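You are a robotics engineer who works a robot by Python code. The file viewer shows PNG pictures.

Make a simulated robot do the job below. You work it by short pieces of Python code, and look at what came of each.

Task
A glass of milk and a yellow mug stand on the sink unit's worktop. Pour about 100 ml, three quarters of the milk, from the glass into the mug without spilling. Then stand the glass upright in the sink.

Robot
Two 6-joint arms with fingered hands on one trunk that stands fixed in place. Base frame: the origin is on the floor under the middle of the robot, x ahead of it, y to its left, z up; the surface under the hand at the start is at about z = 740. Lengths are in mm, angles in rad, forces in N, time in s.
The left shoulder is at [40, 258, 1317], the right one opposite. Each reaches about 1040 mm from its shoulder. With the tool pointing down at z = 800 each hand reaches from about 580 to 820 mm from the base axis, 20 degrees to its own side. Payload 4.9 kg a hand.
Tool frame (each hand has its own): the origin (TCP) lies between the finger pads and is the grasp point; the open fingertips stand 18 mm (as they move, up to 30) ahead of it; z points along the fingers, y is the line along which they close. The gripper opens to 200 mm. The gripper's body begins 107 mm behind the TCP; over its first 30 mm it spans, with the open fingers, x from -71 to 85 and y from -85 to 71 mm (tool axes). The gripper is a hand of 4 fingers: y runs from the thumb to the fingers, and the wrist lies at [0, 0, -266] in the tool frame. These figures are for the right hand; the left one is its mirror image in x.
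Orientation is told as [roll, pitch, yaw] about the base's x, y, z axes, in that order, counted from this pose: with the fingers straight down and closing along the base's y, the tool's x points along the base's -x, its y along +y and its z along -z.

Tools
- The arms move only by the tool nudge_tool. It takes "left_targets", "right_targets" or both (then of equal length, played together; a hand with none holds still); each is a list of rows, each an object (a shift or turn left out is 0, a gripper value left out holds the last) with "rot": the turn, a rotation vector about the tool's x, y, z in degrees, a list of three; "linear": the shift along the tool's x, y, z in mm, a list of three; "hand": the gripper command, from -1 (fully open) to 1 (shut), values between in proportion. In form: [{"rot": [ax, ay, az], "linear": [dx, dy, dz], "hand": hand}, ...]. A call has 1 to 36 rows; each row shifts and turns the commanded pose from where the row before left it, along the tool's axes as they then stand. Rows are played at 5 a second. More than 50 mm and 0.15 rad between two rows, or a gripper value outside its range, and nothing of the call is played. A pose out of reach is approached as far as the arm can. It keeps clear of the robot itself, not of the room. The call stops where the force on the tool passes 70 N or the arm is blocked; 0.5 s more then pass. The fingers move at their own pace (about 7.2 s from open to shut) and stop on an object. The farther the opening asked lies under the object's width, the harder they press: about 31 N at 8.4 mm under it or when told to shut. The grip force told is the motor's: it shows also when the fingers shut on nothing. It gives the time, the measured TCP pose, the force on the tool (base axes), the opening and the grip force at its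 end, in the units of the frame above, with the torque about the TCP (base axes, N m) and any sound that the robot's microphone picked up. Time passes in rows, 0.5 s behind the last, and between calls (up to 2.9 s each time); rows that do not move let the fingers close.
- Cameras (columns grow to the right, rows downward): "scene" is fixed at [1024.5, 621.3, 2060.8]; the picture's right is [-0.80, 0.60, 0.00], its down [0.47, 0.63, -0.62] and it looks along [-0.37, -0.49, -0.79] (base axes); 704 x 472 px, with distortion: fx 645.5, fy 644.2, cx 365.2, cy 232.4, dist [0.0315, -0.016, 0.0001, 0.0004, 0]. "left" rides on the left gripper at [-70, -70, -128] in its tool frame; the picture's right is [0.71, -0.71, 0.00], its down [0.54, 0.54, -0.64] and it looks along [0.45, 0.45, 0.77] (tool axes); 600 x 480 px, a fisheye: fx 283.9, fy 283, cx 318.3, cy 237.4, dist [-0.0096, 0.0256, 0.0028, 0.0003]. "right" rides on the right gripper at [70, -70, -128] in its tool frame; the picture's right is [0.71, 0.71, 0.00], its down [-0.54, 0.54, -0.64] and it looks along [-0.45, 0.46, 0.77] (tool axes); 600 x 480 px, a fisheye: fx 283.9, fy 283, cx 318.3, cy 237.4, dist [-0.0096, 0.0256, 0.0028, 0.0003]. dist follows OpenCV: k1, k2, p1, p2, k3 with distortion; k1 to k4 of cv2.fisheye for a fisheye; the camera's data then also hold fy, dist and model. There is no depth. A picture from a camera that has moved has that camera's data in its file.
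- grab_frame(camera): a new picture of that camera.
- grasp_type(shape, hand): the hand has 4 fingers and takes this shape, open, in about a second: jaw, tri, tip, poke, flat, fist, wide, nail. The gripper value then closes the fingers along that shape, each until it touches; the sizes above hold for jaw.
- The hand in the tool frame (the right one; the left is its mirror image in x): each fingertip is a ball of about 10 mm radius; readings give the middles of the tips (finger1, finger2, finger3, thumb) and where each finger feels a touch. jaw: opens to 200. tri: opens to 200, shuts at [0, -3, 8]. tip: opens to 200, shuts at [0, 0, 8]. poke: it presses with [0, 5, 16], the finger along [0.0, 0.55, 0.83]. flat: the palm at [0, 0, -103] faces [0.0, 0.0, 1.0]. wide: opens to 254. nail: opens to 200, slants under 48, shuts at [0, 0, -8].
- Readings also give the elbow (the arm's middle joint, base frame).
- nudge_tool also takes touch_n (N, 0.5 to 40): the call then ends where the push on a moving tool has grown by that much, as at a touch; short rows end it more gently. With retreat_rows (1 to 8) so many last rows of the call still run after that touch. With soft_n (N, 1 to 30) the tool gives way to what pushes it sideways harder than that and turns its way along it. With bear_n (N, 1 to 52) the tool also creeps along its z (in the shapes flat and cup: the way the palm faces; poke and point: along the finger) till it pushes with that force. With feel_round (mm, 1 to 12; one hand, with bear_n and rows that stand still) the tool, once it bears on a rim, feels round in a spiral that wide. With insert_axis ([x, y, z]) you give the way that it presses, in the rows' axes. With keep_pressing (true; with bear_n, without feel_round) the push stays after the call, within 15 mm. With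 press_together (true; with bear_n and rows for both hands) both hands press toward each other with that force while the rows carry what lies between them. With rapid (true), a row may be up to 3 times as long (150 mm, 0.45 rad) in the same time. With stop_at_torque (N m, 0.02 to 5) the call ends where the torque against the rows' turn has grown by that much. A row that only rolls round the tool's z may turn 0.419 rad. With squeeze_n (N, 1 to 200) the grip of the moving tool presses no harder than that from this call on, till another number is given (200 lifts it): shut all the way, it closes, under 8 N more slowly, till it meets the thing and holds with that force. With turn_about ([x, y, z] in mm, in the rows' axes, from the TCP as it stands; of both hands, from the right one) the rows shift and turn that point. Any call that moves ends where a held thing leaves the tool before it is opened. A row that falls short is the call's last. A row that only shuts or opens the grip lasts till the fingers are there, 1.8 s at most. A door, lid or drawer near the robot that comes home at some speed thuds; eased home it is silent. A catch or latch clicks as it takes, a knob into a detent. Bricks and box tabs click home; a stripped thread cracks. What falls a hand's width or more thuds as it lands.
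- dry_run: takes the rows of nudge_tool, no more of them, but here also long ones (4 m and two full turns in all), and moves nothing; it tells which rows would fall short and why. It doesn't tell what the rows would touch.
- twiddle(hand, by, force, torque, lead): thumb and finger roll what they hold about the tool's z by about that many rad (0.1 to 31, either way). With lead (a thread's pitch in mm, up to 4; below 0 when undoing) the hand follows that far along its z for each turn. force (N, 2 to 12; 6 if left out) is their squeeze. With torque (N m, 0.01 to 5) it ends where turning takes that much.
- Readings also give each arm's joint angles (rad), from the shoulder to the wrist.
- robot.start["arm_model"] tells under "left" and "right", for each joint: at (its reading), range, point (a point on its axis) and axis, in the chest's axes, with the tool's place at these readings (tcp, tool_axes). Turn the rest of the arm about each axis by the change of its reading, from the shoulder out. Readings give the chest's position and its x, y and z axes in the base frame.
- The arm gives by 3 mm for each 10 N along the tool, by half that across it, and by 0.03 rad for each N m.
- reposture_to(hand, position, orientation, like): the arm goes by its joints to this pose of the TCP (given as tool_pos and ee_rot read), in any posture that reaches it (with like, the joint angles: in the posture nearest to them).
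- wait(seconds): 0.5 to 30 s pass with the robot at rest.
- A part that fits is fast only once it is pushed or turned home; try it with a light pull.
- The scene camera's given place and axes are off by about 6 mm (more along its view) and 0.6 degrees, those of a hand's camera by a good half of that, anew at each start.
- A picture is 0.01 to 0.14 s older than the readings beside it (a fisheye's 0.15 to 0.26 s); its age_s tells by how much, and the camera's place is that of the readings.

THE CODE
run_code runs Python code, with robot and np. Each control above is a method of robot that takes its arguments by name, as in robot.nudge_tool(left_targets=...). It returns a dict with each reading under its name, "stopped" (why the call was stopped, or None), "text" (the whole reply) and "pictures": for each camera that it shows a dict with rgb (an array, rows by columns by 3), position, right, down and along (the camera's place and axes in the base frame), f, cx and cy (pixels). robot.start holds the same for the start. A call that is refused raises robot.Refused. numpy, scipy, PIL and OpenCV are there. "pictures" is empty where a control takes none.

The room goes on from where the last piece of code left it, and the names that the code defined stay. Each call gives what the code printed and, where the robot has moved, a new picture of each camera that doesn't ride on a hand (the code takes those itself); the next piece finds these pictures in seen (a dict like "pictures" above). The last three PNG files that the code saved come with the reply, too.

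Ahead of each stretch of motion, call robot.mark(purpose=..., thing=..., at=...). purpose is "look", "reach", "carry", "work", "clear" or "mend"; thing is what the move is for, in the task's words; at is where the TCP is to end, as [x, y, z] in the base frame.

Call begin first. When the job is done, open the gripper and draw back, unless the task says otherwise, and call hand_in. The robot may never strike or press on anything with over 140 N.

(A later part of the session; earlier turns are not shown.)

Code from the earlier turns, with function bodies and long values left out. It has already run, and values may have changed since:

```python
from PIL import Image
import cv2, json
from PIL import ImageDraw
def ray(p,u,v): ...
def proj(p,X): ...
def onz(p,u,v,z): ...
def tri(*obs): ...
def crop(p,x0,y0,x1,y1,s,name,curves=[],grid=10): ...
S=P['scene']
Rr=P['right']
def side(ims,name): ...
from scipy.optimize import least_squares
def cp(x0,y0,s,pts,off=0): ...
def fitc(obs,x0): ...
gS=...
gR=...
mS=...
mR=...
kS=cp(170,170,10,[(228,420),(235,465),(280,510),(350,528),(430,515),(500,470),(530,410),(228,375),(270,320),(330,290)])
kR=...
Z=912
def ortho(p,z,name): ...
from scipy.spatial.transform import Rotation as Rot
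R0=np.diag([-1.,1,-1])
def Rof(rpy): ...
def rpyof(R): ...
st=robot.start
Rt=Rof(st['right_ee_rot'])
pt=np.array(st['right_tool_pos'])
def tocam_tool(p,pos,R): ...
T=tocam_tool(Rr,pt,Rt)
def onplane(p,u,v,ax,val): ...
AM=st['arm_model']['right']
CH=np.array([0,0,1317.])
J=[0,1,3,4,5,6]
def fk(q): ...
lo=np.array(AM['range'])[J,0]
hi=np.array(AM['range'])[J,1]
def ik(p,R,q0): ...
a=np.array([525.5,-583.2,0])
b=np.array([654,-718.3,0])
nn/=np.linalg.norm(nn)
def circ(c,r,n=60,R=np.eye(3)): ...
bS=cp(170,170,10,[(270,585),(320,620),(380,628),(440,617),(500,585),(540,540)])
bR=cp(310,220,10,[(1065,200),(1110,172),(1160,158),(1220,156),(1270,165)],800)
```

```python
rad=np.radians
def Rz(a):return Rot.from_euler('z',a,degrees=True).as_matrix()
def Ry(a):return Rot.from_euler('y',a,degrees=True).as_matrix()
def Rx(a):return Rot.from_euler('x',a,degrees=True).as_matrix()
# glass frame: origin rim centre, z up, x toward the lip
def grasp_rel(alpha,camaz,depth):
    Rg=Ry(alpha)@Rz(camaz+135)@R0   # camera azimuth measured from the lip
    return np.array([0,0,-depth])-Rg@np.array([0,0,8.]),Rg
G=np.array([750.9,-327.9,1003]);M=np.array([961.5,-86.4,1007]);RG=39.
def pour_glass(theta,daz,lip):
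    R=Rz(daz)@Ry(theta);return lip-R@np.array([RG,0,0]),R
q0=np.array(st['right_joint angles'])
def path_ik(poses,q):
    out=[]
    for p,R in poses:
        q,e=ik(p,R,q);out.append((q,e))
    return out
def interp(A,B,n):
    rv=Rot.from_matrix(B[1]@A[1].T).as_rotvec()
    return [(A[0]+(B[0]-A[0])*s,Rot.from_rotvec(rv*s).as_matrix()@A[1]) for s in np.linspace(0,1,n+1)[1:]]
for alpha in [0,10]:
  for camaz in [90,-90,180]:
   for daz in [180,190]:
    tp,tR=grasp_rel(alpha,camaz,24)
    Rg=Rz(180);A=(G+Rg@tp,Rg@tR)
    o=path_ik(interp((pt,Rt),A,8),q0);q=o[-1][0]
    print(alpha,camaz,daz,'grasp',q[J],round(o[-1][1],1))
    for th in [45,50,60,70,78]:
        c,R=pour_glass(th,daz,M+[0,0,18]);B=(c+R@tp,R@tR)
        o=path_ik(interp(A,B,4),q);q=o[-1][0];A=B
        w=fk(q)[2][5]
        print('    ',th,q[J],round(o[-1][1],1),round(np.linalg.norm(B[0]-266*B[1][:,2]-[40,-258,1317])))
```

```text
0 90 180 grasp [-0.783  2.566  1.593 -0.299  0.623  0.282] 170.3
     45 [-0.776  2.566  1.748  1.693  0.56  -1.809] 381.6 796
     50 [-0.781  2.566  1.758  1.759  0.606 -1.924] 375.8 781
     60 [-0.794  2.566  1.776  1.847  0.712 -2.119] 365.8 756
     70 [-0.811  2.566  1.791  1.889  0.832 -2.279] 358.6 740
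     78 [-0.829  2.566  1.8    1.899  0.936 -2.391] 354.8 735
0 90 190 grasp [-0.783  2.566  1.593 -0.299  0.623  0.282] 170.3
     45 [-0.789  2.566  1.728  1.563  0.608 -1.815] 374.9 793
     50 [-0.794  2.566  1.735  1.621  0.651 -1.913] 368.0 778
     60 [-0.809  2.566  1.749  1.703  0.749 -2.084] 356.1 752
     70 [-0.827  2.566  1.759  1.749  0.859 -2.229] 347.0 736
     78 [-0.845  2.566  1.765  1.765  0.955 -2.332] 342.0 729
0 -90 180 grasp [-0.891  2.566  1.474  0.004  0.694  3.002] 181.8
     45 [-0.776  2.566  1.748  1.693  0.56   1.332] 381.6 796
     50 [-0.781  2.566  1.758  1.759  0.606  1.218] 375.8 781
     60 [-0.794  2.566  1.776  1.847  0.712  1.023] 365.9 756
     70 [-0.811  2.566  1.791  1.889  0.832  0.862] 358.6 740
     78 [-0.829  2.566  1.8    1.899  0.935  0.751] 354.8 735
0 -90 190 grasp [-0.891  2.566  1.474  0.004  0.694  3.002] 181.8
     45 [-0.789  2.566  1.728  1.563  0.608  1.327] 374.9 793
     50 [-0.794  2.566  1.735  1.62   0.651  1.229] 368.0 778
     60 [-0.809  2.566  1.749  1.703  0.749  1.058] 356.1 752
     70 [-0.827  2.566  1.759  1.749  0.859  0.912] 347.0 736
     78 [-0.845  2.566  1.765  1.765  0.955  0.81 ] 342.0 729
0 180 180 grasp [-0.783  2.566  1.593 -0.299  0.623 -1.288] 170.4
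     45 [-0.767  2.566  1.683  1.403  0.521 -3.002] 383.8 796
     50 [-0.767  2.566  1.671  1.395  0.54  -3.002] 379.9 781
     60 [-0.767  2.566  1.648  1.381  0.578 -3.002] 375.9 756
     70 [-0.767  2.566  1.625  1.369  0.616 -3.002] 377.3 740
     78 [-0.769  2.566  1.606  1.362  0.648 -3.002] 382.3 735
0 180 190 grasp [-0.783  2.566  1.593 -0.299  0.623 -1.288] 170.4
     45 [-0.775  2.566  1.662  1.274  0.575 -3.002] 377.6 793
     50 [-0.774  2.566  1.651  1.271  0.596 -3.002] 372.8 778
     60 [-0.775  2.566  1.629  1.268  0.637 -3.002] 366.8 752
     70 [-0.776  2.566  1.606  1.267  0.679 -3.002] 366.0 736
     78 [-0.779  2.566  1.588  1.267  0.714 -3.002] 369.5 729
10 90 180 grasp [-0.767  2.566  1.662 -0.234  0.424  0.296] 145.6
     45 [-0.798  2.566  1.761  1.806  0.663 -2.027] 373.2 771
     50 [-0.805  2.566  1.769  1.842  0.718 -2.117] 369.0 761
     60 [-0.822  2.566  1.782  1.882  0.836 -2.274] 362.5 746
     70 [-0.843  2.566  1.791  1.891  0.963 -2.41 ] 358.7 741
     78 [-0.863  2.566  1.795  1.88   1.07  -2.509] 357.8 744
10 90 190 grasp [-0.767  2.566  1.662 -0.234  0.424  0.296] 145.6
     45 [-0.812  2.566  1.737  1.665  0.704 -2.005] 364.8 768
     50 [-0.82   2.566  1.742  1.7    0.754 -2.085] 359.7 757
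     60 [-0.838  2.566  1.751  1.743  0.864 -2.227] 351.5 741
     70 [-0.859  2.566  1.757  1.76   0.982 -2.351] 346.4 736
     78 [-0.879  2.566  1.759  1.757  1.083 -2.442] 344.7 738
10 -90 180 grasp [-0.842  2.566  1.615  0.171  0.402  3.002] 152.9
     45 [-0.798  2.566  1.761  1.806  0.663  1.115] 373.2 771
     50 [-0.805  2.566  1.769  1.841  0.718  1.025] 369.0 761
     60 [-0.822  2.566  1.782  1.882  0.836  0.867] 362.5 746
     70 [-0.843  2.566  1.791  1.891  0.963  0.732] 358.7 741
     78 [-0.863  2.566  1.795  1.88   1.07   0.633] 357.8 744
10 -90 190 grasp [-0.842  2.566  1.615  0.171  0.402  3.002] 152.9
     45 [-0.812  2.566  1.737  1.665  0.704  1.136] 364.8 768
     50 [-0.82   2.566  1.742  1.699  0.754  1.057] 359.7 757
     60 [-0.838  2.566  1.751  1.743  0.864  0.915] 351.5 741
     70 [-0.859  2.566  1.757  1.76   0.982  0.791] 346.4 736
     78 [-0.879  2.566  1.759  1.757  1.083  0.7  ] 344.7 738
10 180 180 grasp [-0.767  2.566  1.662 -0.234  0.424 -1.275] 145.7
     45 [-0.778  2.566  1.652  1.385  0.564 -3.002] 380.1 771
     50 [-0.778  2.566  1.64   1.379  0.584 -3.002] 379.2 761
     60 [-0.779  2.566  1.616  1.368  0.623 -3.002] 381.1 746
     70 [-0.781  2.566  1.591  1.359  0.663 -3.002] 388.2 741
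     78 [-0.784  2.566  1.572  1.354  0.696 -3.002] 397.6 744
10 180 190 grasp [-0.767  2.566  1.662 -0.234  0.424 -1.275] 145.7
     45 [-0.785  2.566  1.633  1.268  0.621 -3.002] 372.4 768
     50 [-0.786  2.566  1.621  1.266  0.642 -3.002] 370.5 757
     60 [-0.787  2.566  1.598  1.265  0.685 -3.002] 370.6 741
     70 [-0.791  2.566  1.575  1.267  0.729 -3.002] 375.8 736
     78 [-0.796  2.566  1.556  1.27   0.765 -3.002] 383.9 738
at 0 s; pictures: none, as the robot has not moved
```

```python
def row_between(A,B,hand=None):
    r={'linear':(A[1].T@(B[0]-A[0])).tolist(),'rot':np.degrees(Rot.from_matrix(A[1].T@B[1]).as_rotvec()).tolist()}
    if hand is not None:r['hand']=float(hand)
    return r
tp,tR=grasp_rel(10,90,24);A=(G+Rz(180)@tp+[0,0,100],Rz(180)@tR)
print(robot.dry_run(right_targets=[row_between((pt,Rt),A)])['text'])
def allik(p,R,n=24):
    rng=np.random.default_rng(0);out=[]
    for i in range(n):
        q=np.zeros(7);q[J]=rng.uniform(lo,hi);q,e=ik(p,R,q)
        if e<1 and not any(np.abs(q-o).max()<.02 for o in out):out.append(q)
    return out
for alpha in [10]:
  for camaz in [0,90,-90,180]:
    tp,tR=grasp_rel(alpha,camaz,24)
    Rg=Rz(180);A0=(G+Rg@tp,Rg@tR)
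    for q in allik(*A0):
        A=A0;print(alpha,camaz,'grasp',q[J],fk(q)[2][3])
        for th in [45,50,60,70,78]:
            c,R=pour_glass(th,185,M+[0,0,18]);B=(c+R@tp,R@tR)
            o=path_ik(interp(A,B,4),q);q=o[-1][0];A=B
            print('    ',th,q[J],round(o[-1][1],1),round(np.linalg.norm(B[0]-266*B[1][:,2]-[40,-258,1317])),fk(q)[2][3])
        B=(np.array([515,-429,831])+Rz(165)@tp,Rz(165)@tR)
        o=path_ik(interp(A,B,8),q);q=o[-1][0];print('    sink',q[J],round(o[-1][1],1),fk(q)[2][3],fk(q)[2][5])
```

```text
right hand would fall short: row 1 (row 1: joint 2 at its end (1 is at the shoulder); short by 269.0 mm and 0.768 rad; another posture of the arm reaches the last pose)
right fingertips at the last pose, as now bent (base frame): [[675.0, -405.0, 1065.0], [675.0, -251.0, 1065.0], [827.0, -251.0, 1092.0], [828.0, -406.0, 1092.0]]
10 0 grasp [0.835 0.129 1.216 2.338 2.4   1.399] [ 336.373 -306.138 1092.944]
     45 [ 1.196 -0.209  0.397  2.728  0.752  2.336] 0.0 769 [ 391.709 -180.754 1213.732]
     50 [ 1.077 -0.215  0.574  2.714  0.72   2.331] 0.0 758 [ 376.584 -178.416 1173.099]
     60 [ 0.937 -0.223  0.736  2.707  0.543  2.392] 0.0 743 [ 352.612 -175.475 1127.809]
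     70 [ 0.852 -0.225  0.785  2.642  0.304  2.559] 0.0 737 [ 335.359 -174.773 1102.137]
     78 [ 0.808 -0.22   0.785  2.288  0.113  3.002] 3.5 740 [ 326.008 -176.585 1089.183]
    sink [0.045 0.516 1.843 2.862 2.115 2.014] 10.7 [  87.353 -442.322  994.252] [ 476.077 -405.186 1077.225]
10 0 grasp [ 0.835  0.129  1.215  1.017 -2.4    0.078] [ 336.383 -306.148 1092.958]
     45 [ 1.196 -0.209  0.396 -0.024 -0.752 -0.415] 0.0 769 [ 391.737 -180.786 1213.801]
     50 [ 1.077 -0.215  0.574 -0.056 -0.72  -0.438] 0.0 758 [ 376.607 -178.45  1173.133]
     60 [ 0.937 -0.223  0.736 -0.159 -0.542 -0.473] 0.0 743 [ 352.632 -175.514 1127.826]
     70 [ 0.852 -0.225  0.785 -0.348 -0.304 -0.429] 0.0 737 [ 335.377 -174.817 1102.145]
     78 [ 0.817 -0.222  0.762 -1.045 -0.106  0.162] 0.0 740 [ 327.917 -175.941 1091.833]
    sink [ 0.02   0.568  1.85   1.205 -2.047  0.305] 0.0 [  78.963 -458.684 1003.003] [ 469.087 -416.731 1076.542]
10 90 grasp [ 0.835  0.129  1.216  2.338  2.4   -0.172] [ 336.405 -306.119 1092.982]
     45 [ 1.196 -0.209  0.396  2.728  0.752  0.766] 0.0 769 [ 391.741 -180.75  1213.843]
     50 [ 1.077 -0.215  0.574  2.714  0.72   0.761] 0.0 758 [ 376.608 -178.41  1173.157]
     60 [ 0.937 -0.223  0.736  2.707  0.543  0.821] 0.0 743 [ 352.628 -175.467 1127.839]
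     70 [ 0.852 -0.225  0.785  2.642  0.304  0.988] 0.0 737 [ 335.366 -174.761 1102.152]
     78 [ 0.817 -0.222  0.762  2.045  0.106  1.678] 0.0 740 [ 327.902 -175.869 1091.841]
    sink [0.045 0.516 1.843 2.862 2.115 0.443] 10.7 [  87.391 -442.307  994.249] [ 476.116 -405.195 1077.231]
10 90 grasp [ 0.835  0.129  1.215  1.017 -2.4   -1.493] [ 336.415 -306.128 1092.997]
     45 [ 1.196 -0.209  0.396 -0.024 -0.752 -1.986] 0.0 769 [ 391.769 -180.782 1213.912]
     50 [ 1.077 -0.215  0.574 -0.056 -0.72  -2.009] 0.0 758 [ 376.631 -178.444 1173.192]
     60 [ 0.937 -0.223  0.736 -0.159 -0.542 -2.044] 0.0 743 [ 352.648 -175.505 1127.857]
     70 [ 0.852 -0.225  0.785 -0.348 -0.304 -2.   ] 0.0 737 [ 335.384 -174.805 1102.16 ]
     78 [ 0.817 -0.222  0.762 -1.044 -0.106 -1.41 ] 0.0 740 [ 327.915 -175.928 1091.836]
    sink [ 0.02   0.567  1.85   1.205 -2.047 -1.266] 0.0 [  79.012 -458.645 1002.984] [ 469.135 -416.724 1076.55 ]
10 -90 grasp [0.835 0.129 1.216 2.338 2.4   2.97 ] [ 336.362 -306.111 1092.922]
     45 [ 0.946 -0.14   0.999  2.862  1.326  3.002] 171.2 769 [ 358.829 -206.024 1127.31 ]
     50 [ 0.892 -0.156  1.074  2.862  1.271  3.002] 174.6 758 [ 347.435 -200.041 1110.944]
     60 [ 0.783 -0.196  1.212  2.862  1.145  3.002] 183.4 743 [ 321.428 -185.218 1080.711]
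     70 [ 0.677 -0.248  1.329  2.862  1.001  3.002] 194.4 737 [ 292.236 -166.575 1055.568]
     78 [ 0.598 -0.296  1.406  2.862  0.879  3.002] 204.8 740 [ 267.958 -149.387 1040.3  ]
    sink [0.22  0.367 1.768 2.255 2.692 3.002] 78.8 [ 148.043 -391.988  984.213] [ 525.705 -375.562 1112.549]
10 -90 grasp [ 0.835  0.129  1.216  1.017 -2.4    1.649] [ 336.372 -306.12  1092.937]
     45 [ 1.196 -0.209  0.396 -0.024 -0.752  1.156] 0.0 769 [ 391.726 -180.764 1213.783]
     50 [ 1.077 -0.215  0.574 -0.056 -0.72   1.133] 0.0 758 [ 376.598 -178.427 1173.125]
     60 [ 0.937 -0.223  0.736 -0.159 -0.542  1.098] 0.0 743 [ 352.625 -175.49  1127.825]
     70 [ 0.852 -0.225  0.785 -0.348 -0.304  1.142] 0.0 737 [ 335.374 -174.794 1102.15 ]
     78 [ 0.817 -0.222  0.762 -1.046 -0.106  1.734] 0.0 740 [ 327.918 -175.919 1091.843]
    sink [ 0.02   0.567  1.85   1.205 -2.047  1.876] 0.0 [  78.962 -458.64  1002.975] [ 469.081 -416.682 1076.539]
10 180 grasp [ 0.835  0.129  1.216  2.338  2.4   -1.742] [ 336.394 -306.091 1092.96 ]
     45 [ 1.196 -0.209  0.396  2.727  0.752 -0.805] 0.0 769 [ 391.731 -180.727 1213.825]
     50 [ 1.077 -0.215  0.574  2.714  0.72  -0.81 ] 0.0 758 [ 376.599 -178.387 1173.149]
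     60 [ 0.937 -0.223  0.736  2.707  0.543 -0.75 ] 0.0 743 [ 352.621 -175.443 1127.838]
     70 [ 0.852 -0.225  0.785  2.641  0.304 -0.583] 0.0 737 [ 335.363 -174.739 1102.156]
     78 [ 0.817 -0.222  0.762  2.044  0.106  0.108] 0.0 740 [ 327.903 -175.847 1091.851]
    sink [ 0.045  0.516  1.843  2.862  2.115 -1.128] 10.7 [  87.376 -442.287  994.235] [ 476.098 -405.165 1077.226]
at 0 s; pictures: scene
```

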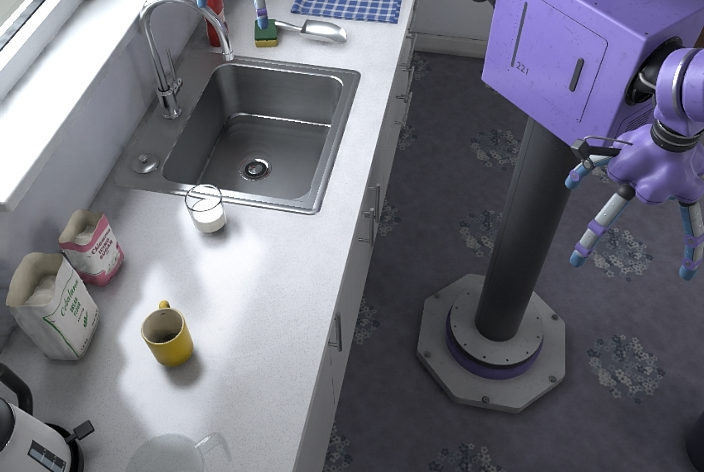

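```python
from scipy.optimize import minimize
U=np.array([.740,.673,0]);N=np.array([.673,-.740,0]);E0=np.array([523,-98,0.])
sp=np.array([525.5,-583.2,0]);tb=np.array([654,-718.3,0]);cc=(sp+tb)/2;rr=np.linalg.norm(tb-sp)/2;dd=(tb-sp)/2/rr
TAP=np.array([cc+dd*rr*np.cos(t)+[0,0,1160+rr*np.sin(t)] for t in np.linspace(0,np.pi,12)]+[sp+[0,0,z] for z in (1115,1140)]+[tb+[0,0,z] for z in range(920,1160,30)])
def spheres(q):
    p,R,pts=fk(q);el=pts[3];w=pts[5];z=R[:,2]
    S_=[(el+(w-el)*s,65) for s in np.linspace(0,1,7)]
    S_+=[(p-z*200,55),(p-z*130,95),(p-z*60,100),(p-z*5,90),(p+R@np.array([70,-70,-128]),30)]
    return S_
def clear(q):
    return min(np.linalg.norm(TAP-c,axis=1).min()-r-13 for c,r in spheres(q))
ALPHA=14;tp,tR=grasp_rel(ALPHA,-90,25)
GR=(G+Rz(180)@tp,Rz(180)@tR)
qg,e=ik(*GR,[.835,.129,0,1.216,1.017,-2.4,1.649]);print('grasp',qg,e)
PRE=(GR[0]-GR[1][:,2]*90,GR[1]);qp,e=ik(*PRE,qg);print('pre',qp,e)
def full(x):
    q=np.zeros(7);q[J]=x;return q
def chain(x):
    K=[q0,full(x[:6]),full(x[6:]),qp]
    return [K[i]+(K[i+1]-K[i])*s for i in range(3) for s in np.linspace(0,1,7)[:-1]]+[qp]
def cost(x):
    Q=chain(x);F=[fk(q) for q in Q];Pp=np.array([f[0] for f in F])
    L=np.linalg.norm(np.diff(Pp,axis=0),axis=1).sum()
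    rot=sum(np.linalg.norm(Rot.from_matrix(F[i+1][1]@F[i][1].T).as_rotvec()) for i in range(len(F)-1))
    c=L+120*rot
    for q in Q[5:]: c+=.2*max(0,85-clear(q))**2
    c+=3000*max(0,1.95-x[1])**2+3000*max(0,.6-x[4])**2+3000*max(0,x[10]+.8)**2+3000*max(0,x[7]-.9)**2+3000*max(0,x[2]-2.3)**2+3000*max(0,x[8]-2.3)**2
    for p in Pp[:13]: c+=.2*max(0,1150-p[2])**2
    for p in Pp[:5]: c+=.2*max(0,1285-p[2])**2
    for f in F: c+=.2*max(0,1040-f[2][3][2])**2
    return c
x0=np.array([.1,1.95,2.25,-1.4,.8,1.4,.6,.3,1.9,1.0,-1.6,1.6])
s=minimize(cost,x0,method='L-BFGS-B',bounds=list(zip(np.r_[lo,lo]+.15,np.r_[hi,hi]-.15)),options=dict(maxiter=60));print(s.x,s.fun)
for q in chain(s.x):
    p,R,pts=fk(q);print(p.round(),R[:,2].round(2),'el',pts[3].round(),'w',pts[5].round(),round(clear(q)))
```

```text
grasp [ 0.777  0.138  0.     1.305  0.984 -2.33   1.609] 4.1061090463152977e-13
pre [ 0.85   0.151  0.     1.423  1.334 -2.752  1.956] 6.02713314985416e-13
[-0.146  2.416  1.68  -0.588  1.033  1.79   0.092  0.821  2.302  0.655
 -0.868  0.85 ] 1132.4346968370837
[ 468. -533. 1287.] [-0. -0. -1.] el [  69. -545. 1556.] w [ 468. -533. 1553.] 20
[ 491. -510. 1284.] [ 0.06  0.07 -1.  ] el [  75. -539. 1563.] w [ 474. -528. 1548.] 20
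[ 516. -486. 1283.] [ 0.13  0.14 -0.98] el [  82. -533. 1568.] w [ 481. -522. 1544.] 31
[ 541. -463. 1284.] [ 0.2   0.2  -0.96] el [  90. -526. 1574.] w [ 487. -517. 1539.] 49
[ 567. -441. 1288.] [ 0.28  0.26 -0.92] el [  97. -520. 1579.] w [ 494. -511. 1534.] 72
[ 594. -421. 1294.] [ 0.36  0.32 -0.88] el [ 105. -513. 1584.] w [ 500. -505. 1528.] 92
[ 622. -404. 1302.] [ 0.43  0.35 -0.83] el [ 113. -506. 1588.] w [ 507. -499. 1522.] 110
[ 650. -382. 1297.] [ 0.62  0.55 -0.56] el [  94. -570. 1517.] w [ 485. -527. 1446.] 101
[ 671. -372. 1305.] [ 0.77  0.58 -0.27] el [  80. -613. 1430.] w [ 466. -525. 1375.] 87
[ 684. -373. 1306.] [ 0.88  0.47 -0.04] el [  73. -631. 1334.] w [ 450. -498. 1317.] 83
[ 686. -371. 1290.] [0.95 0.32 0.04] el [  74. -622. 1237.] w [ 434. -456. 1278.] 90
[ 677. -348. 1261.] [0.98 0.21 0.01] el [  82. -588. 1145.] w [ 418. -405. 1259.] 116
[ 656. -298. 1234.] [ 0.97  0.21 -0.1 ] el [  96. -531. 1067.] w [ 397. -355. 1260.] 159
[ 697. -362. 1187.] [ 0.95  0.05 -0.3 ] el [ 133. -501. 1048.] w [ 443. -376. 1266.] 117
[ 718. -396. 1138.] [ 0.86 -0.02 -0.51] el [ 175. -468. 1038.] w [ 488. -390. 1272.] 100
[ 725. -402. 1097.] [ 0.72 -0.03 -0.69] el [ 219. -432. 1038.] w [ 534. -394. 1280.] 107
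[ 726. -386. 1071.] [ 0.55 -0.   -0.83] el [ 262. -395. 1048.] w [ 579. -385. 1292.] 128
[ 725. -359. 1063.] [ 0.38  0.02 -0.92] el [ 303. -355. 1069.] w [ 623. -364. 1308.] 151
[ 727. -328. 1073.] [ 0.24  0.   -0.97] el [ 339. -314. 1098.] w [ 663. -328. 1331.] 190
at 0 s; pictures: none, as the robot has not moved
```

```python
def cost(x):
    Q1=full(x[:6]);Q2=full(x[6:])
    Q=[Q1+(Q2-Q1)*s for s in np.linspace(0,1,9)]
    F=[fk(q) for q in [q0]+Q+[qp]];Pp=np.array([f[0] for f in F])
    L=np.linalg.norm(np.diff(Pp,axis=0),axis=1).sum()
    rot=sum(np.linalg.norm(Rot.from_matrix(F[i+1][1]@F[i][1].T).as_rotvec()) for i in range(len(F)-1))
    c=L+120*rot
    for q in Q: c+=.2*max(0,130-clear(q))**2
    c+=3000*max(0,1.95-x[1])**2+3000*max(0,x[1]-2.35)**2+3000*max(0,.6-x[4])**2+3000*max(0,x[10]+.8)**2+3000*max(0,x[7]-.8)**2+3000*max(0,x[2]-2.3)**2+3000*max(0,x[8]-2.3)**2
    for p in Pp[1:-1]: c+=.2*max(0,1190-p[2])**2
    c+=.2*max(0,1295-Pp[1,2])**2
    for f in F: c+=.2*max(0,1040-f[2][3][2])**2
    return c
s=minimize(cost,s.x,method='L-BFGS-B',bounds=list(zip(np.r_[lo,lo]+.15,np.r_[hi,hi]-.15)),options=dict(maxiter=80));print(s.x,s.fun)
Q1=full(s.x[:6]);Q2=full(s.x[6:])
def show(q):
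    p,R,pts=fk(q);print(q[J].round(2),p.round(),R[:,2].round(2),'cam',(R@[.45*-1,.45,.77]).round(2),'el',pts[3].round(),'w',pts[5].round(),round(clear(q)))
for q,e in path_ik(interp((pt,Rt),fk(Q1)[:2],8),q0):show(q)
print()
for t in np.linspace(0,1,9):show(Q1+(Q2-Q1)*t)
print()
for q,e in path_ik(interp(fk(Q2)[:2],PRE,8),Q2):show(q)
```

```text
[-0.057  2.353  1.954 -0.447  0.595  2.049 -0.072  0.814  2.363  0.276
 -0.777  1.186] 999.7072095102327
[ 0.02  2.28  1.71 -1.32  1.7   1.54] [ 487. -506. 1289.] [ 0.07  0.08 -0.99] cam [ 0.64  0.3  -0.71] el [  69. -542. 1560.] w [ 468. -526. 1553.] 28
[ 0.02  2.28  1.73 -1.2   1.58  1.64] [ 506. -479. 1289.] [ 0.15  0.15 -0.98] cam [ 0.7   0.32 -0.63] el [  68. -540. 1562.] w [ 467. -518. 1549.] 42
[ 0.02  2.28  1.75 -1.08  1.44  1.74] [ 525. -453. 1290.] [ 0.22  0.21 -0.95] cam [ 0.76  0.33 -0.56] el [  68. -540. 1562.] w [ 466. -509. 1543.] 61
[ 0.02  2.29  1.79 -0.98  1.3   1.83] [ 544. -427. 1291.] [ 0.3   0.27 -0.91] cam [ 0.81  0.34 -0.47] el [  68. -540. 1562.] w [ 464. -499. 1534.] 83
[ 0.01  2.29  1.83 -0.88  1.14  1.92] [ 564. -401. 1292.] [ 0.38  0.33 -0.87] cam [ 0.86  0.33 -0.39] el [  70. -539. 1563.] w [ 463. -487. 1522.] 105
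[-0.    2.3   1.87 -0.77  0.97  1.99] [ 583. -374. 1292.] [ 0.45  0.37 -0.81] cam [ 0.9   0.32 -0.3 ] el [  73. -537. 1565.] w [ 463. -473. 1508.] 124
[-0.02  2.32  1.91 -0.63  0.79  2.05] [ 602. -348. 1293.] [ 0.53  0.41 -0.75] cam [ 0.93  0.3  -0.21] el [  78. -532. 1569.] w [ 463. -457. 1491.] 145
[-0.06  2.35  1.95 -0.45  0.6   2.05] [ 621. -322. 1294.] [ 0.59  0.44 -0.67] cam [ 0.95  0.27 -0.12] el [  88. -523. 1578.] w [ 463. -439. 1473.] 165

[-0.06  2.35  1.95 -0.45  0.6   2.05] [ 621. -322. 1294.] [ 0.59  0.44 -0.67] cam [ 0.95  0.27 -0.12] el [  88. -523. 1578.] w [ 463. -439. 1473.] 165
[-0.06  2.16  2.01 -0.36  0.42  1.94] [ 633. -310. 1289.] [ 0.67  0.54 -0.51] cam [0.95 0.3  0.06] el [  85. -568. 1522.] w [ 454. -454. 1424.] 150
[-0.06  1.97  2.06 -0.27  0.25  1.83] [ 642. -304. 1287.] [ 0.75  0.58 -0.34] cam [0.94 0.25 0.22] el [  82. -602. 1459.] w [ 444. -458. 1376.] 138
[-0.06  1.78  2.11 -0.18  0.08  1.73] [ 649. -304. 1285.] [ 0.81  0.56 -0.18] cam [0.92 0.15 0.35] el [  77. -623. 1391.] w [ 433. -452. 1333.] 131
[-0.06  1.58  2.16 -0.09 -0.09  1.62] [ 653. -308. 1280.] [ 0.87  0.49 -0.05] cam [0.9  0.02 0.44] el [  73. -631. 1319.] w [ 421. -438. 1295.] 127
[-0.07  1.39  2.21  0.   -0.26  1.51] [ 653. -313. 1270.] [0.92 0.39 0.02] cam [ 0.88 -0.12  0.47] el [  68. -625. 1248.] w [ 409. -418. 1263.] 128
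[-0.07  1.2   2.26  0.1  -0.43  1.4 ] [ 650. -317. 1254.] [0.96 0.29 0.05] cam [ 0.86 -0.25  0.45] el [  63. -606. 1179.] w [ 396. -393. 1240.] 131
[-0.07  1.01  2.31  0.19 -0.61  1.29] [ 643. -316. 1233.] [0.98 0.19 0.03] cam [ 0.84 -0.36  0.4 ] el [  59. -573. 1115.] w [ 383. -367. 1224.] 141
[-0.07  0.81  2.36  0.28 -0.78  1.19] [ 633. -307. 1210.] [ 0.99  0.12 -0.02] cam [ 0.84 -0.44  0.32] el [  54. -529. 1059.] w [ 369. -340. 1215.] 157

[ 0.05  0.64  2.35  0.53 -1.09  1.07] [ 644. -310. 1193.] [ 0.98  0.07 -0.18] cam [ 0.85 -0.5   0.16] el [  88. -481. 1020.] w [ 383. -328. 1240.] 161
[ 0.18  0.48  2.3   0.68 -1.42  1.08] [ 656. -313. 1176.] [ 0.94  0.02 -0.33] cam [ 0.83 -0.56 -0.  ] el [ 131. -431.  997.] w [ 406. -319. 1264.] 164
[ 0.3   0.35  2.23  0.77 -1.72  1.16] [ 668. -315. 1159.] [ 0.88 -0.01 -0.48] cam [ 0.78 -0.6  -0.16] el [ 175. -388.  993.] w [ 435. -312. 1286.] 168
[ 0.42  0.27  2.12  0.86 -1.99  1.28] [ 680. -318. 1142.] [ 0.79 -0.03 -0.62] cam [ 0.71 -0.63 -0.31] el [ 216. -356. 1001.] w [ 471. -309. 1305.] 171
[ 0.53  0.21  1.99  0.95 -2.22  1.43] [ 692. -320. 1125.] [ 0.67 -0.04 -0.74] cam [ 0.6  -0.65 -0.45] el [ 253. -336. 1019.] w [ 513. -309. 1321.] 176
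[ 0.64  0.18  1.83  1.07 -2.42  1.6 ] [ 704. -323. 1107.] [ 0.54 -0.04 -0.84] cam [ 0.48 -0.66 -0.57] el [ 285. -324. 1041.] w [ 559. -312. 1330.] 182
[ 0.74  0.16  1.64  1.2  -2.6   1.78] [ 715. -325. 1090.] [ 0.4  -0.03 -0.92] cam [ 0.34 -0.66 -0.67] el [ 313. -318. 1067.] w [ 610. -318. 1334.] 190
[ 0.85  0.15  1.42  1.33 -2.75  1.96] [ 727. -328. 1073.] [ 0.24  0.   -0.97] cam [ 0.19 -0.64 -0.75] el [ 339. -314. 1098.] w [ 663. -328. 1331.] 190
at 0 s; pictures: none, as the robot has not moved
```

```python
for a,b in [([-.03,2.3,2.08,-.5,.62,2.05],[.25,.6,2.2,.7,-1.5,1.15]),([-.05,2.3,2.1,-.5,.62,2.05],[.1,.75,2.25,.5,-1.1,1.15])]:
    Q1=full(np.array(a));Q2=full(np.array(b))
    for q,e in path_ik(interp((pt,Rt),fk(Q1)[:2],4),q0):show(q)
    print()
    for t in np.linspace(0,1,7):show(Q1+(Q2-Q1)*t)
    print()
    for q,e in path_ik(interp(fk(Q2)[:2],PRE,6),Q2):show(q)
    print('=====')
```

```text
[ 0.04  2.26  1.77 -1.22  1.6   1.65] [ 494. -468. 1280.] [ 0.12  0.16 -0.98] cam [ 0.68  0.34 -0.65] el [  64. -545. 1556.] w [ 461. -510. 1541.] 49
[ 0.05  2.25  1.87 -1.02  1.33  1.84] [ 520. -404. 1273.] [ 0.25  0.3  -0.92] cam [ 0.77  0.38 -0.5 ] el [  62. -549. 1552.] w [ 454. -484. 1517.] 97
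[ 0.03  2.24  1.97 -0.82  1.01  2.01] [ 546. -341. 1265.] [ 0.37  0.42 -0.83] cam [ 0.85  0.4  -0.35] el [  65. -550. 1550.] w [ 446. -452. 1485.] 138
[-0.03  2.3   2.08 -0.5   0.62  2.05] [ 572. -277. 1257.] [ 0.5   0.51 -0.7 ] cam [ 0.91  0.38 -0.18] el [  80. -536. 1565.] w [ 440. -413. 1443.] 179

[-0.03  2.3   2.08 -0.5   0.62  2.05] [ 572. -277. 1257.] [ 0.5   0.51 -0.7 ] cam [ 0.91  0.38 -0.18] el [  80. -536. 1565.] w [ 440. -413. 1443.] 179
[ 0.02  2.02  2.1  -0.3   0.27  1.9 ] [ 626. -281. 1322.] [ 0.73  0.59 -0.33] cam [0.93 0.29 0.24] el [  70. -595. 1478.] w [ 431. -439. 1410.] 174
[ 0.06  1.73  2.12 -0.1  -0.09  1.75] [ 663. -329. 1371.] [ 0.89  0.45 -0.01] cam [0.86 0.01 0.5 ] el [  69. -626. 1379.] w [ 426. -449. 1373.] 153
[ 0.11  1.45  2.14  0.1  -0.44  1.6 ] [ 684. -394. 1373.] [0.97 0.19 0.13] cam [ 0.78 -0.31  0.55] el [  78. -629. 1276.] w [ 426. -443. 1337.] 118
[ 0.16  1.17  2.16  0.3  -0.79  1.45] [ 693. -439. 1325.] [ 1.   -0.06  0.07] cam [ 0.71 -0.56  0.42] el [  95. -601. 1177.] w [ 428. -423. 1307.] 88
[ 0.2   0.88  2.18  0.5  -1.15  1.3 ] [ 691. -437. 1247.] [ 0.97 -0.17 -0.15] cam [ 0.7  -0.68  0.21] el [ 120. -547. 1092.] w [ 432. -391. 1286.] 82
[ 0.25  0.6   2.2   0.7  -1.5   1.15] [ 678. -382. 1173.] [ 0.91 -0.11 -0.39] cam [ 0.76 -0.65 -0.01] el [ 148. -469. 1027.] w [ 436. -352. 1277.] 116

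[ 0.37  0.44  2.13  0.78 -1.78  1.2 ] [ 686. -373. 1156.] [ 0.84 -0.13 -0.53] cam [ 0.71 -0.68 -0.17] el [ 192. -418. 1014.] w [ 464. -339. 1297.] 130
[ 0.48  0.33  2.03  0.86 -2.03  1.3 ] [ 695. -364. 1139.] [ 0.75 -0.13 -0.65] cam [ 0.64 -0.7  -0.31] el [ 231. -378. 1018.] w [ 496. -331. 1313.] 143
[ 0.58  0.25  1.91  0.95 -2.25  1.43] [ 703. -355. 1123.] [ 0.64 -0.11 -0.76] cam [ 0.55 -0.7  -0.44] el [ 264. -351. 1032.] w [ 533. -325. 1325.] 157
[ 0.67  0.2   1.77  1.06 -2.44  1.59] [ 711. -346. 1106.] [ 0.51 -0.09 -0.85] cam [ 0.45 -0.69 -0.56] el [ 292. -333. 1050.] w [ 574. -323. 1333.] 170
[ 0.76  0.17  1.61  1.19 -2.61  1.77] [ 719. -337. 1090.] [ 0.38 -0.05 -0.92] cam [ 0.32 -0.67 -0.67] el [ 317. -321. 1073.] w [ 618. -324. 1335.] 185
[ 0.85  0.15  1.42  1.33 -2.75  1.96] [ 727. -328. 1073.] [ 0.24  0.   -0.97] cam [ 0.19 -0.64 -0.75] el [ 339. -314. 1098.] w [ 663. -328. 1331.] 190
=====
[ 0.03  2.26  1.78 -1.22  1.6   1.65] [ 491. -466. 1276.] [ 0.11  0.16 -0.98] cam [ 0.67  0.34 -0.65] el [  65. -546. 1555.] w [ 462. -508. 1537.] 49
[ 0.04  2.24  1.88 -1.03  1.33  1.85] [ 515. -401. 1264.] [ 0.23  0.3  -0.93] cam [ 0.76  0.39 -0.52] el [  63. -551. 1550.] w [ 454. -480. 1510.] 96
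[ 0.02  2.24  1.99 -0.83  1.01  2.02] [ 539. -335. 1252.] [ 0.35  0.42 -0.84] cam [ 0.84  0.4  -0.37] el [  68. -552. 1548.] w [ 446. -447. 1475.] 139
[-0.05  2.3   2.1  -0.5   0.62  2.05] [ 563. -270. 1240.] [ 0.47  0.52 -0.72] cam [ 0.89  0.39 -0.21] el [  85. -536. 1564.] w [ 439. -408. 1431.] 179

[-0.05  2.3   2.1  -0.5   0.62  2.05] [ 563. -270. 1240.] [ 0.47  0.52 -0.72] cam [ 0.89  0.39 -0.21] el [  85. -536. 1564.] w [ 439. -408. 1431.] 179
[-0.02  2.04  2.12 -0.33  0.33  1.9 ] [ 606. -262. 1284.] [ 0.66  0.63 -0.41] cam [0.92 0.35 0.15] el [  77. -591. 1485.] w [ 430. -429. 1394.] 173
[ 0.    1.78  2.15 -0.17  0.05  1.75] [ 640. -286. 1321.] [ 0.81  0.57 -0.13] cam [0.9  0.16 0.4 ] el [  73. -623. 1396.] w [ 424. -437. 1355.] 159
[ 0.03  1.52  2.17  0.   -0.24  1.6 ] [ 664. -330. 1333.] [0.92 0.39 0.05] cam [ 0.85 -0.1   0.52] el [  73. -631. 1301.] w [ 419. -432. 1318.] 135
[ 0.05  1.27  2.2   0.17 -0.53  1.45] [ 677. -371. 1309.] [0.98 0.17 0.09] cam [ 0.8  -0.35  0.49] el [  78. -614. 1207.] w [ 416. -416. 1286.] 112
[ 0.08  1.01  2.22  0.33 -0.81  1.3 ] [ 679. -389. 1258.] [ 1.    0.01 -0.01] cam [ 0.78 -0.52  0.36] el [  88. -574. 1121.] w [ 414. -391. 1261.] 102
[ 0.1   0.75  2.25  0.5  -1.1   1.15] [ 672. -372. 1194.] [ 0.98 -0.05 -0.19] cam [ 0.79 -0.58  0.17] el [ 100. -512. 1049.] w [ 412. -359. 1245.] 115

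[ 0.25  0.54  2.2   0.67 -1.47  1.12] [ 682. -365. 1174.] [ 0.92 -0.08 -0.37] cam [ 0.77 -0.64 -0.01] el [ 150. -451. 1015.] w [ 436. -343. 1272.] 129
[ 0.39  0.38  2.12  0.78 -1.81  1.2 ] [ 691. -357. 1154.] [ 0.84 -0.1  -0.54] cam [ 0.71 -0.67 -0.2 ] el [ 200. -397. 1008.] w [ 468. -330. 1297.] 142
[ 0.51  0.28  2.    0.88 -2.09  1.34] [ 700. -350. 1133.] [ 0.72 -0.1  -0.69] cam [ 0.62 -0.69 -0.37] el [ 244. -359. 1020.] w [ 509. -323. 1316.] 156
[ 0.63  0.21  1.84  1.   -2.34  1.52] [ 709. -343. 1113.] [ 0.58 -0.08 -0.81] cam [ 0.5  -0.69 -0.52] el [ 281. -336. 1041.] w [ 556. -320. 1329.] 169
[ 0.74  0.17  1.65  1.16 -2.56  1.73] [ 718. -335. 1093.] [ 0.41 -0.05 -0.91] cam [ 0.35 -0.67 -0.65] el [ 312. -322. 1067.] w [ 608. -322. 1335.] 184
[ 0.85  0.15  1.42  1.33 -2.75  1.96] [ 727. -328. 1073.] [ 0.24  0.   -0.97] cam [ 0.19 -0.64 -0.75] el [ 339. -314. 1098.] w [ 663. -328. 1331.] 190
=====
at 0 s; pictures: none, as the robot has not moved
```

```python
def meas(r):return np.array(r['right_tool_pos'],float),Rof(r['right_ee_rot'])
def mkrows(poses,start,hands=None):
    rows=[];A=start
    for i,B in enumerate(poses):
        h=None if hands is None else (hands if np.isscalar(hands) else hands[i])
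        rows.append(row_between(A,B,h));A=B
    return rows
def blend(A,B,s):
    rv=Rot.from_matrix(B[1]@A[1].T).as_rotvec()
    return (A[0]+(B[0]-A[0])*s,Rot.from_rotvec(rv*s).as_matrix()@A[1])
def ease(n):
    t=np.linspace(0,1,n+1)[1:];return t*t*(3-2*t)
CMD=(pt,Rt);VIEWS=[(Rr,(pt,Rt))]
def play(poses,hands=None,**kw):
    global CMD,last
    last=robot.nudge_tool(right_targets=mkrows(poses,CMD,hands),**kw)
    CMD=poses[-1];m=meas(last)
    print('\n'.join(l for l in last['text'].split('\n') if not l.startswith(('left','chest'))))
    print('stopped',last['stopped'],'err',m[0]-CMD[0],np.degrees(Rot.from_matrix(m[1]@CMD[1].T).as_rotvec()))
    return last
def snap(name='r.png'):
    r=robot.grab_frame(camera='right');p=r['pictures']['right']
    m=meas(r) if 'right_tool_pos' in r else meas(last)
    VIEWS.append((p,m));im=Image.fromarray(p['rgb']);im.resize((1200,960),Image.LANCZOS).save(name);return p
B=fk(Q1)[:2];poses=[]
for t in ease(11):
    p,R=blend(CMD,B,t);poses.append((p+[0,0,18*4*t*(1-t)],R))
tips=np.array(st['right_fingertips'])
print([round(min(np.linalg.norm(TAP-(p+R@t),axis=1).min() for t in tips)-25) for p,R in [CMD]+poses])
d=robot.dry_run(right_targets=mkrows(poses,CMD,-.25));print(d['text'])
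if 'fall short' not in d['text']:
    robot.mark(purpose='reach',thing='glass of milk',at=GR[0].tolist())
    play(poses,-.25);snap()
```

```text
[39, 44, 58, 79, 80, 89, 110, 140, 173, 200, 220, 228]
every row is in reach
right fingertips at the last pose, as now bent (base frame): [[480.0, -199.0, 1226.0], [610.0, -201.0, 1309.0], [652.0, -333.0, 1241.0], [522.0, -332.0, 1157.0]]
time: 2.7
right_tool_pos: [562.4, -272.9, 1240.8]
right_ee_rot: [0.771, -0.065, -0.665]
right_wrist_force: [-0.6, -0.5, -0.1]
right_ft_torque: [0.02, -0.01, -0.02]
right_gripper_width: 124.4
right_finger_force: 0.0
right_shape: jaw
right_fingertips: [[71.4, -0.5, 7.8], [0.4, 72.2, 7.9], [-72.0, 0.5, 7.7], [0.1, -71.8, 7.9]]
right_joint angles: [-0.049, 2.29, 0.0, 2.096, -0.513, 0.627, 2.056]
right_elbow: [84.6, -536.8, 1559.9]
right joints allow a turn about the tool's z of: [0.873, -5.061]
stopped None err [-0.105 -3.225  0.502] [ 0.123 -0.012 -0.163]
at 3 s; pictures: scene, r.png
```

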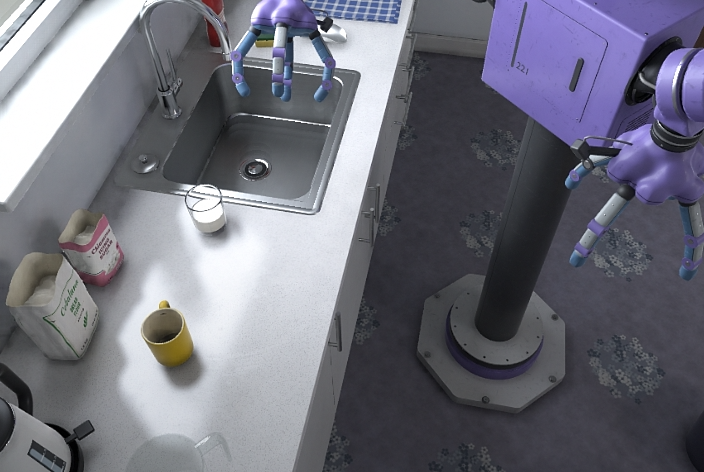

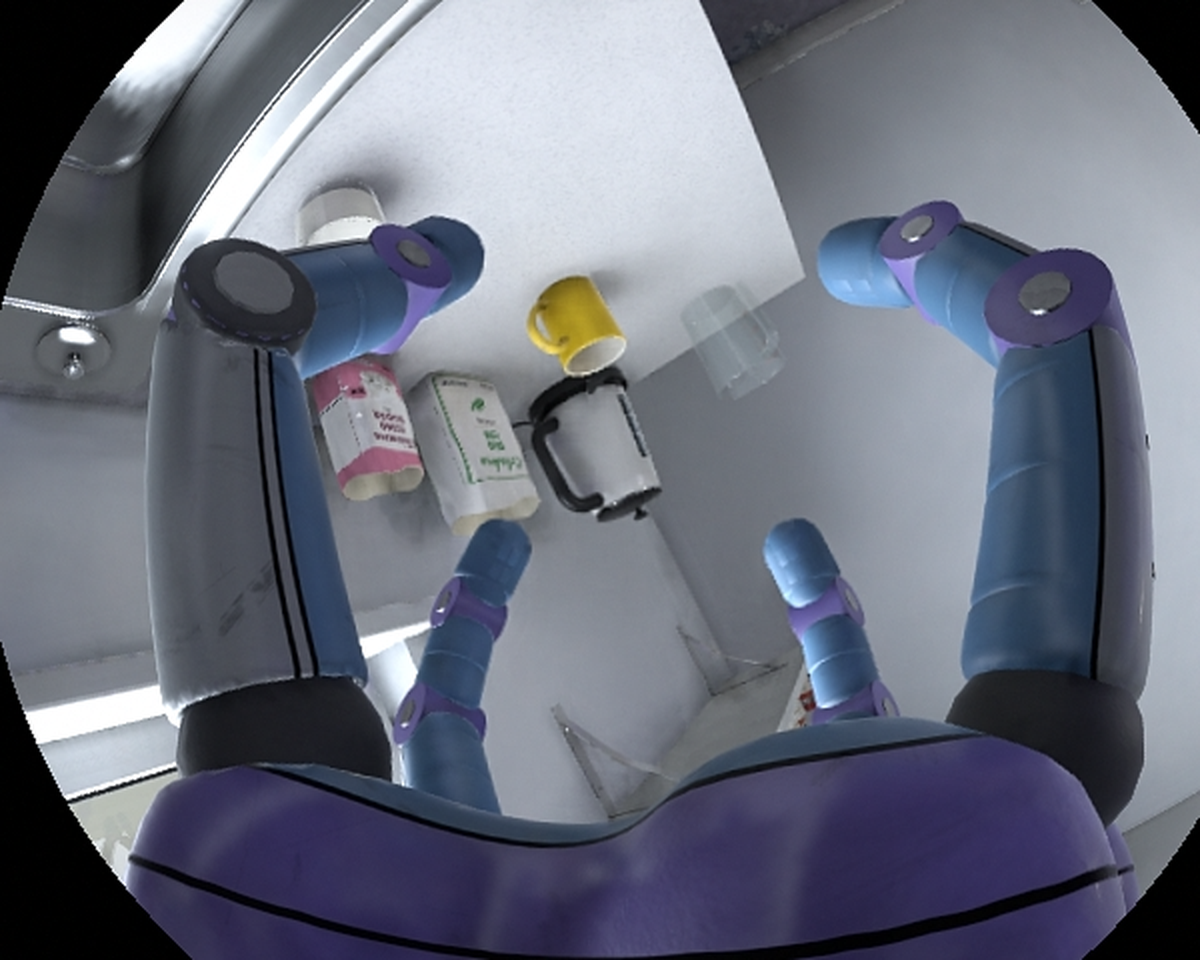

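```python
SV=[(S,None),(seen['scene'],meas(last),np.array(last['right_fingertips']))]
qc=np.array(last['right_joint angles'])
Q2=full(np.array([.07,.75,2.29,.47,-1.05,1.15]))
for t in np.linspace(0,1,7):show(qc+(Q2-qc)*t)
B=fk(Q2)[:2]
robot.mark(purpose='reach',thing='glass of milk',at=GR[0].tolist())
try:
    last=robot.reposture_to(hand='right',position=B[0].tolist(),orientation=rpyof(B[1]).tolist(),like=Q2.tolist())
    print(last['text']);CMD=B;print(meas(last)[0]-B[0]);snap()
except robot.Refused as e: print('refused',e)
```

```text
[-0.05  2.29  2.1  -0.51  0.63  2.06] [ 563. -272. 1240.] [ 0.47  0.52 -0.72] cam [ 0.9   0.39 -0.21] el [  85. -539. 1561.] w [ 439. -410. 1431.] 177
[-0.03  2.03  2.13 -0.35  0.35  1.9 ] [ 602. -260. 1279.] [ 0.65  0.64 -0.42] cam [0.92 0.36 0.13] el [  78. -592. 1482.] w [ 430. -429. 1391.] 173
[-0.01  1.78  2.16 -0.19  0.07  1.75] [ 633. -277. 1313.] [ 0.8   0.59 -0.14] cam [0.9  0.18 0.39] el [  74. -623. 1393.] w [ 422. -433. 1350.] 161
[ 0.01  1.52  2.19 -0.02 -0.21  1.6 ] [ 656. -313. 1324.] [0.9  0.42 0.04] cam [ 0.86 -0.07  0.51] el [  73. -631. 1298.] w [ 415. -426. 1312.] 142
[ 0.03  1.26  2.23  0.14 -0.49  1.45] [ 668. -349. 1305.] [0.97 0.22 0.09] cam [ 0.82 -0.31  0.49] el [  76. -614. 1205.] w [ 410. -408. 1281.] 124
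[ 0.05  1.01  2.26  0.31 -0.77  1.3 ] [ 670. -366. 1260.] [1.   0.06 0.01] cam [ 0.8  -0.48  0.37] el [  83. -573. 1119.] w [ 405. -382. 1257.] 116
[ 0.07  0.75  2.29  0.47 -1.05  1.15] [ 662. -352. 1202.] [ 0.99 -0.01 -0.15] cam [ 0.81 -0.55  0.2 ] el [  92. -512. 1047.] w [ 400. -351. 1243.] 129
time: 8.9
left_tool_pos: [328.5, 362.3, 1286.5]
left_ee_rot: [-0.001, -0.001, 0.0]
left_wrist_force: [0.3, -0.8, 0.0]
left_ft_torque: [0.02, -0.01, 0.0]
left_gripper_width: 199.9
left_finger_force: 0.1
left_shape: jaw
left_fingertips: [[-109.6, 0.5, 7.7], [-0.3, 110.3, 8.2], [110.5, 0.1, 7.6], [0.1, -109.5, 8.4]]
left_joint angles: [0.419, 2.32, 0.0, 2.264, -1.295, 1.792, -1.641]
left_elbow: [-29.6, 530.9, 1563.0]
right_tool_pos: [662.1, -354.0, 1201.9]
right_ee_rot: [1.416, 0.248, -1.615]
right_wrist_force: [0.6, -0.8, -0.4]
right_ft_torque: [0.0, 0.01, 0.02]
right_gripper_width: 124.5
right_finger_force: 0.0
right_shape: jaw
right_fingertips: [[71.4, -0.5, 7.8], [0.4, 72.2, 7.9], [-72.0, 0.5, 7.7], [0.1, -71.8, 7.9]]
right_joint angles: [-0.478, 2.384, 0.0, 2.29, 2.564, 1.15, -0.642]
right_elbow: [192.2, -516.5, 1542.9]
chest position: [-0.2, 0.1, 1316.8]
chest axes: [[1.0, 0.0, 0.0001], [0.0, 1.0, 0.0001], [-0.0001, -0.0001, 1.0]]
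[-0.191 -1.549 -0.061]
at 9 s; pictures: scene, r.png
```

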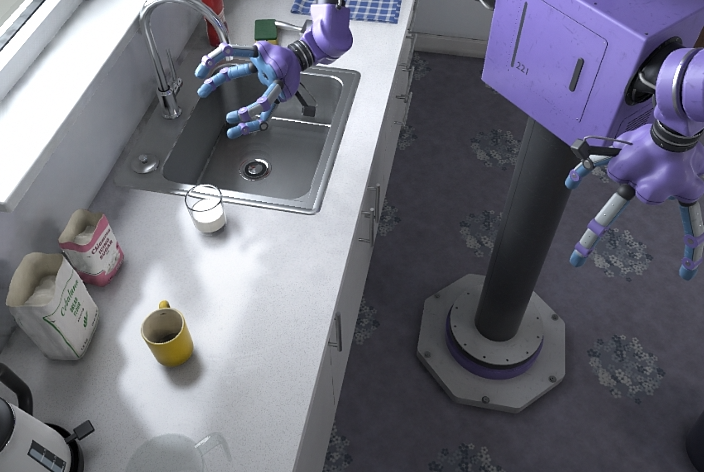

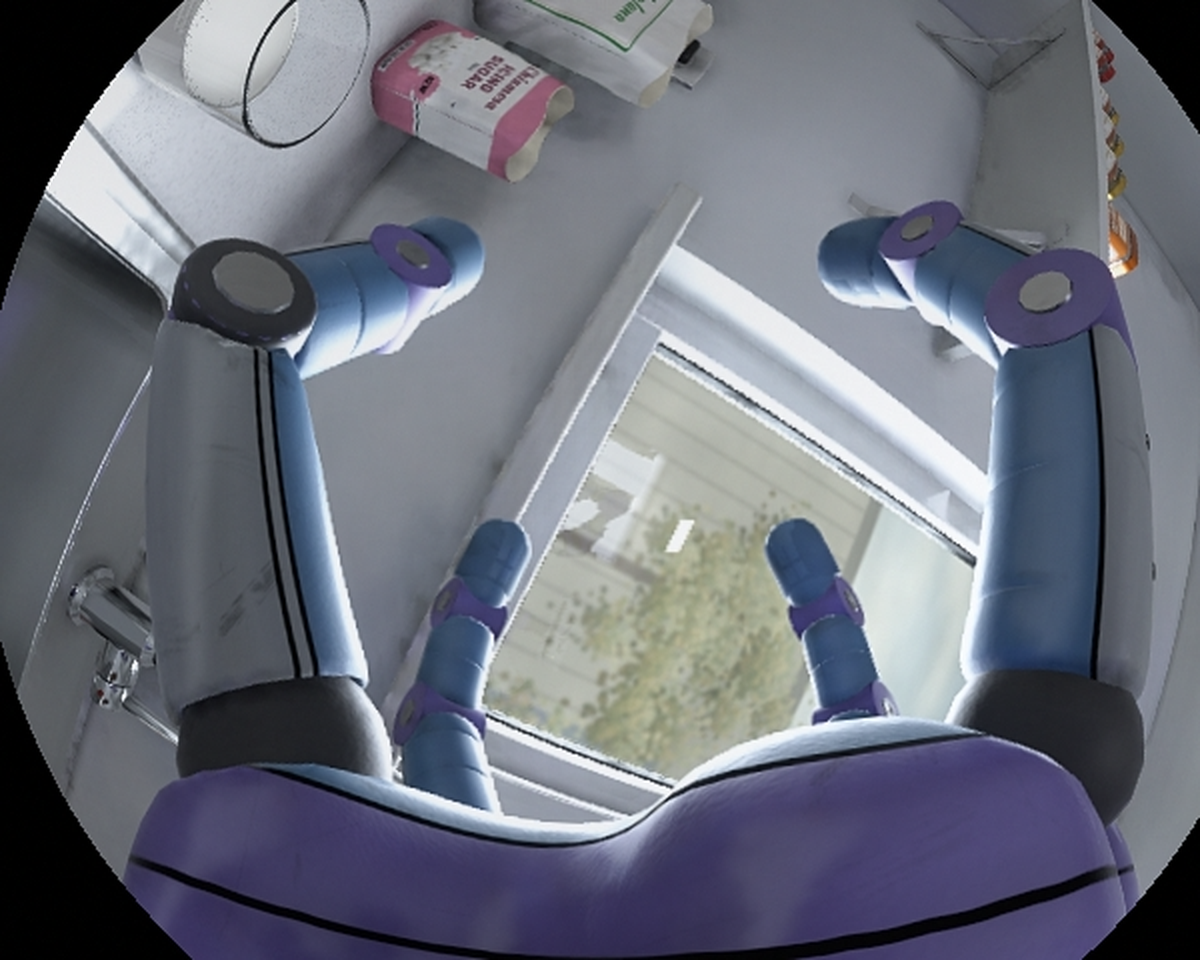

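```python
SV.append((seen['scene'],meas(last),np.array(last['right_fingertips'])))
qprev=qc;qc=np.array(last['right_joint angles'])
print(fk(qc)[0],meas(last)[0])
for q in allik(*B,n=40):
    dev=[]
    for t in np.linspace(0,1,21):
        p=fk(qprev+(q-qprev)*t)[0];a=fk(qprev)[0];b=B[0];s_=np.clip((p-a)@(b-a)/((b-a)@(b-a)),0,1);dev.append((np.linalg.norm(p-a-(b-a)*s_),p[2]))
    dev=np.array(dev)
    print(q,np.linalg.norm(q-Q2).round(2),np.abs(q-Q2).max().round(2),np.abs(q-Q2).sum().round(2),np.linalg.norm(q-qprev).round(2),dev[:,0].max(),dev[:,1].min())
print(robot.dry_run(right_targets=[row_between(CMD,GR)])['text'])
print(robot.dry_run(right_targets=mkrows(interp(CMD,PRE,12),CMD))['text'])
crop(seen['scene'],170,0,390,160,6,'a.png',grid=20)
print(robot.reposture_to.__doc__)
```

```text
[ 662.133 -352.742 1201.926] [ 662.1 -354.  1201.9]
[ 0.07  0.75  0.    2.29  0.47 -1.05  1.15] 0.0 0.0 0.0 2.65 111.57332001523194 1201.9609978647773
[-0.477  2.391  0.     2.29   2.571  1.149 -0.641] 3.93 2.2 8.28 4.16 148.39841034338724 1201.9609978647775
right hand would fall short: row 1 (row 1: joint 2 at its end (1 is at the shoulder); short by 205.0 mm and 1.117 rad; another posture of the arm reaches the last pose)
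right fingertips at the last pose, as now bent (base frame): [[800.0, -277.0, 990.0], [800.0, -379.0, 990.0], [701.0, -379.0, 966.0], [701.0, -277.0, 966.0]]
right hand would fall short: row 2, 3, 4, 5, 6, 7, 8, 9, 10, 11, 12 (row 2: joint 2, 4 at its end (1 is at the shoulder); short by 4.0 mm and 0.035 rad; another posture of the arm reaches the last pose)
right fingertips at the last pose, as now bent (base frame): [[778.0, -277.0, 1078.0], [778.0, -379.0, 1078.0], [680.0, -379.0, 1053.0], [680.0, -277.0, 1053.0]]
None
at 9 s; pictures: scene, a.png
```

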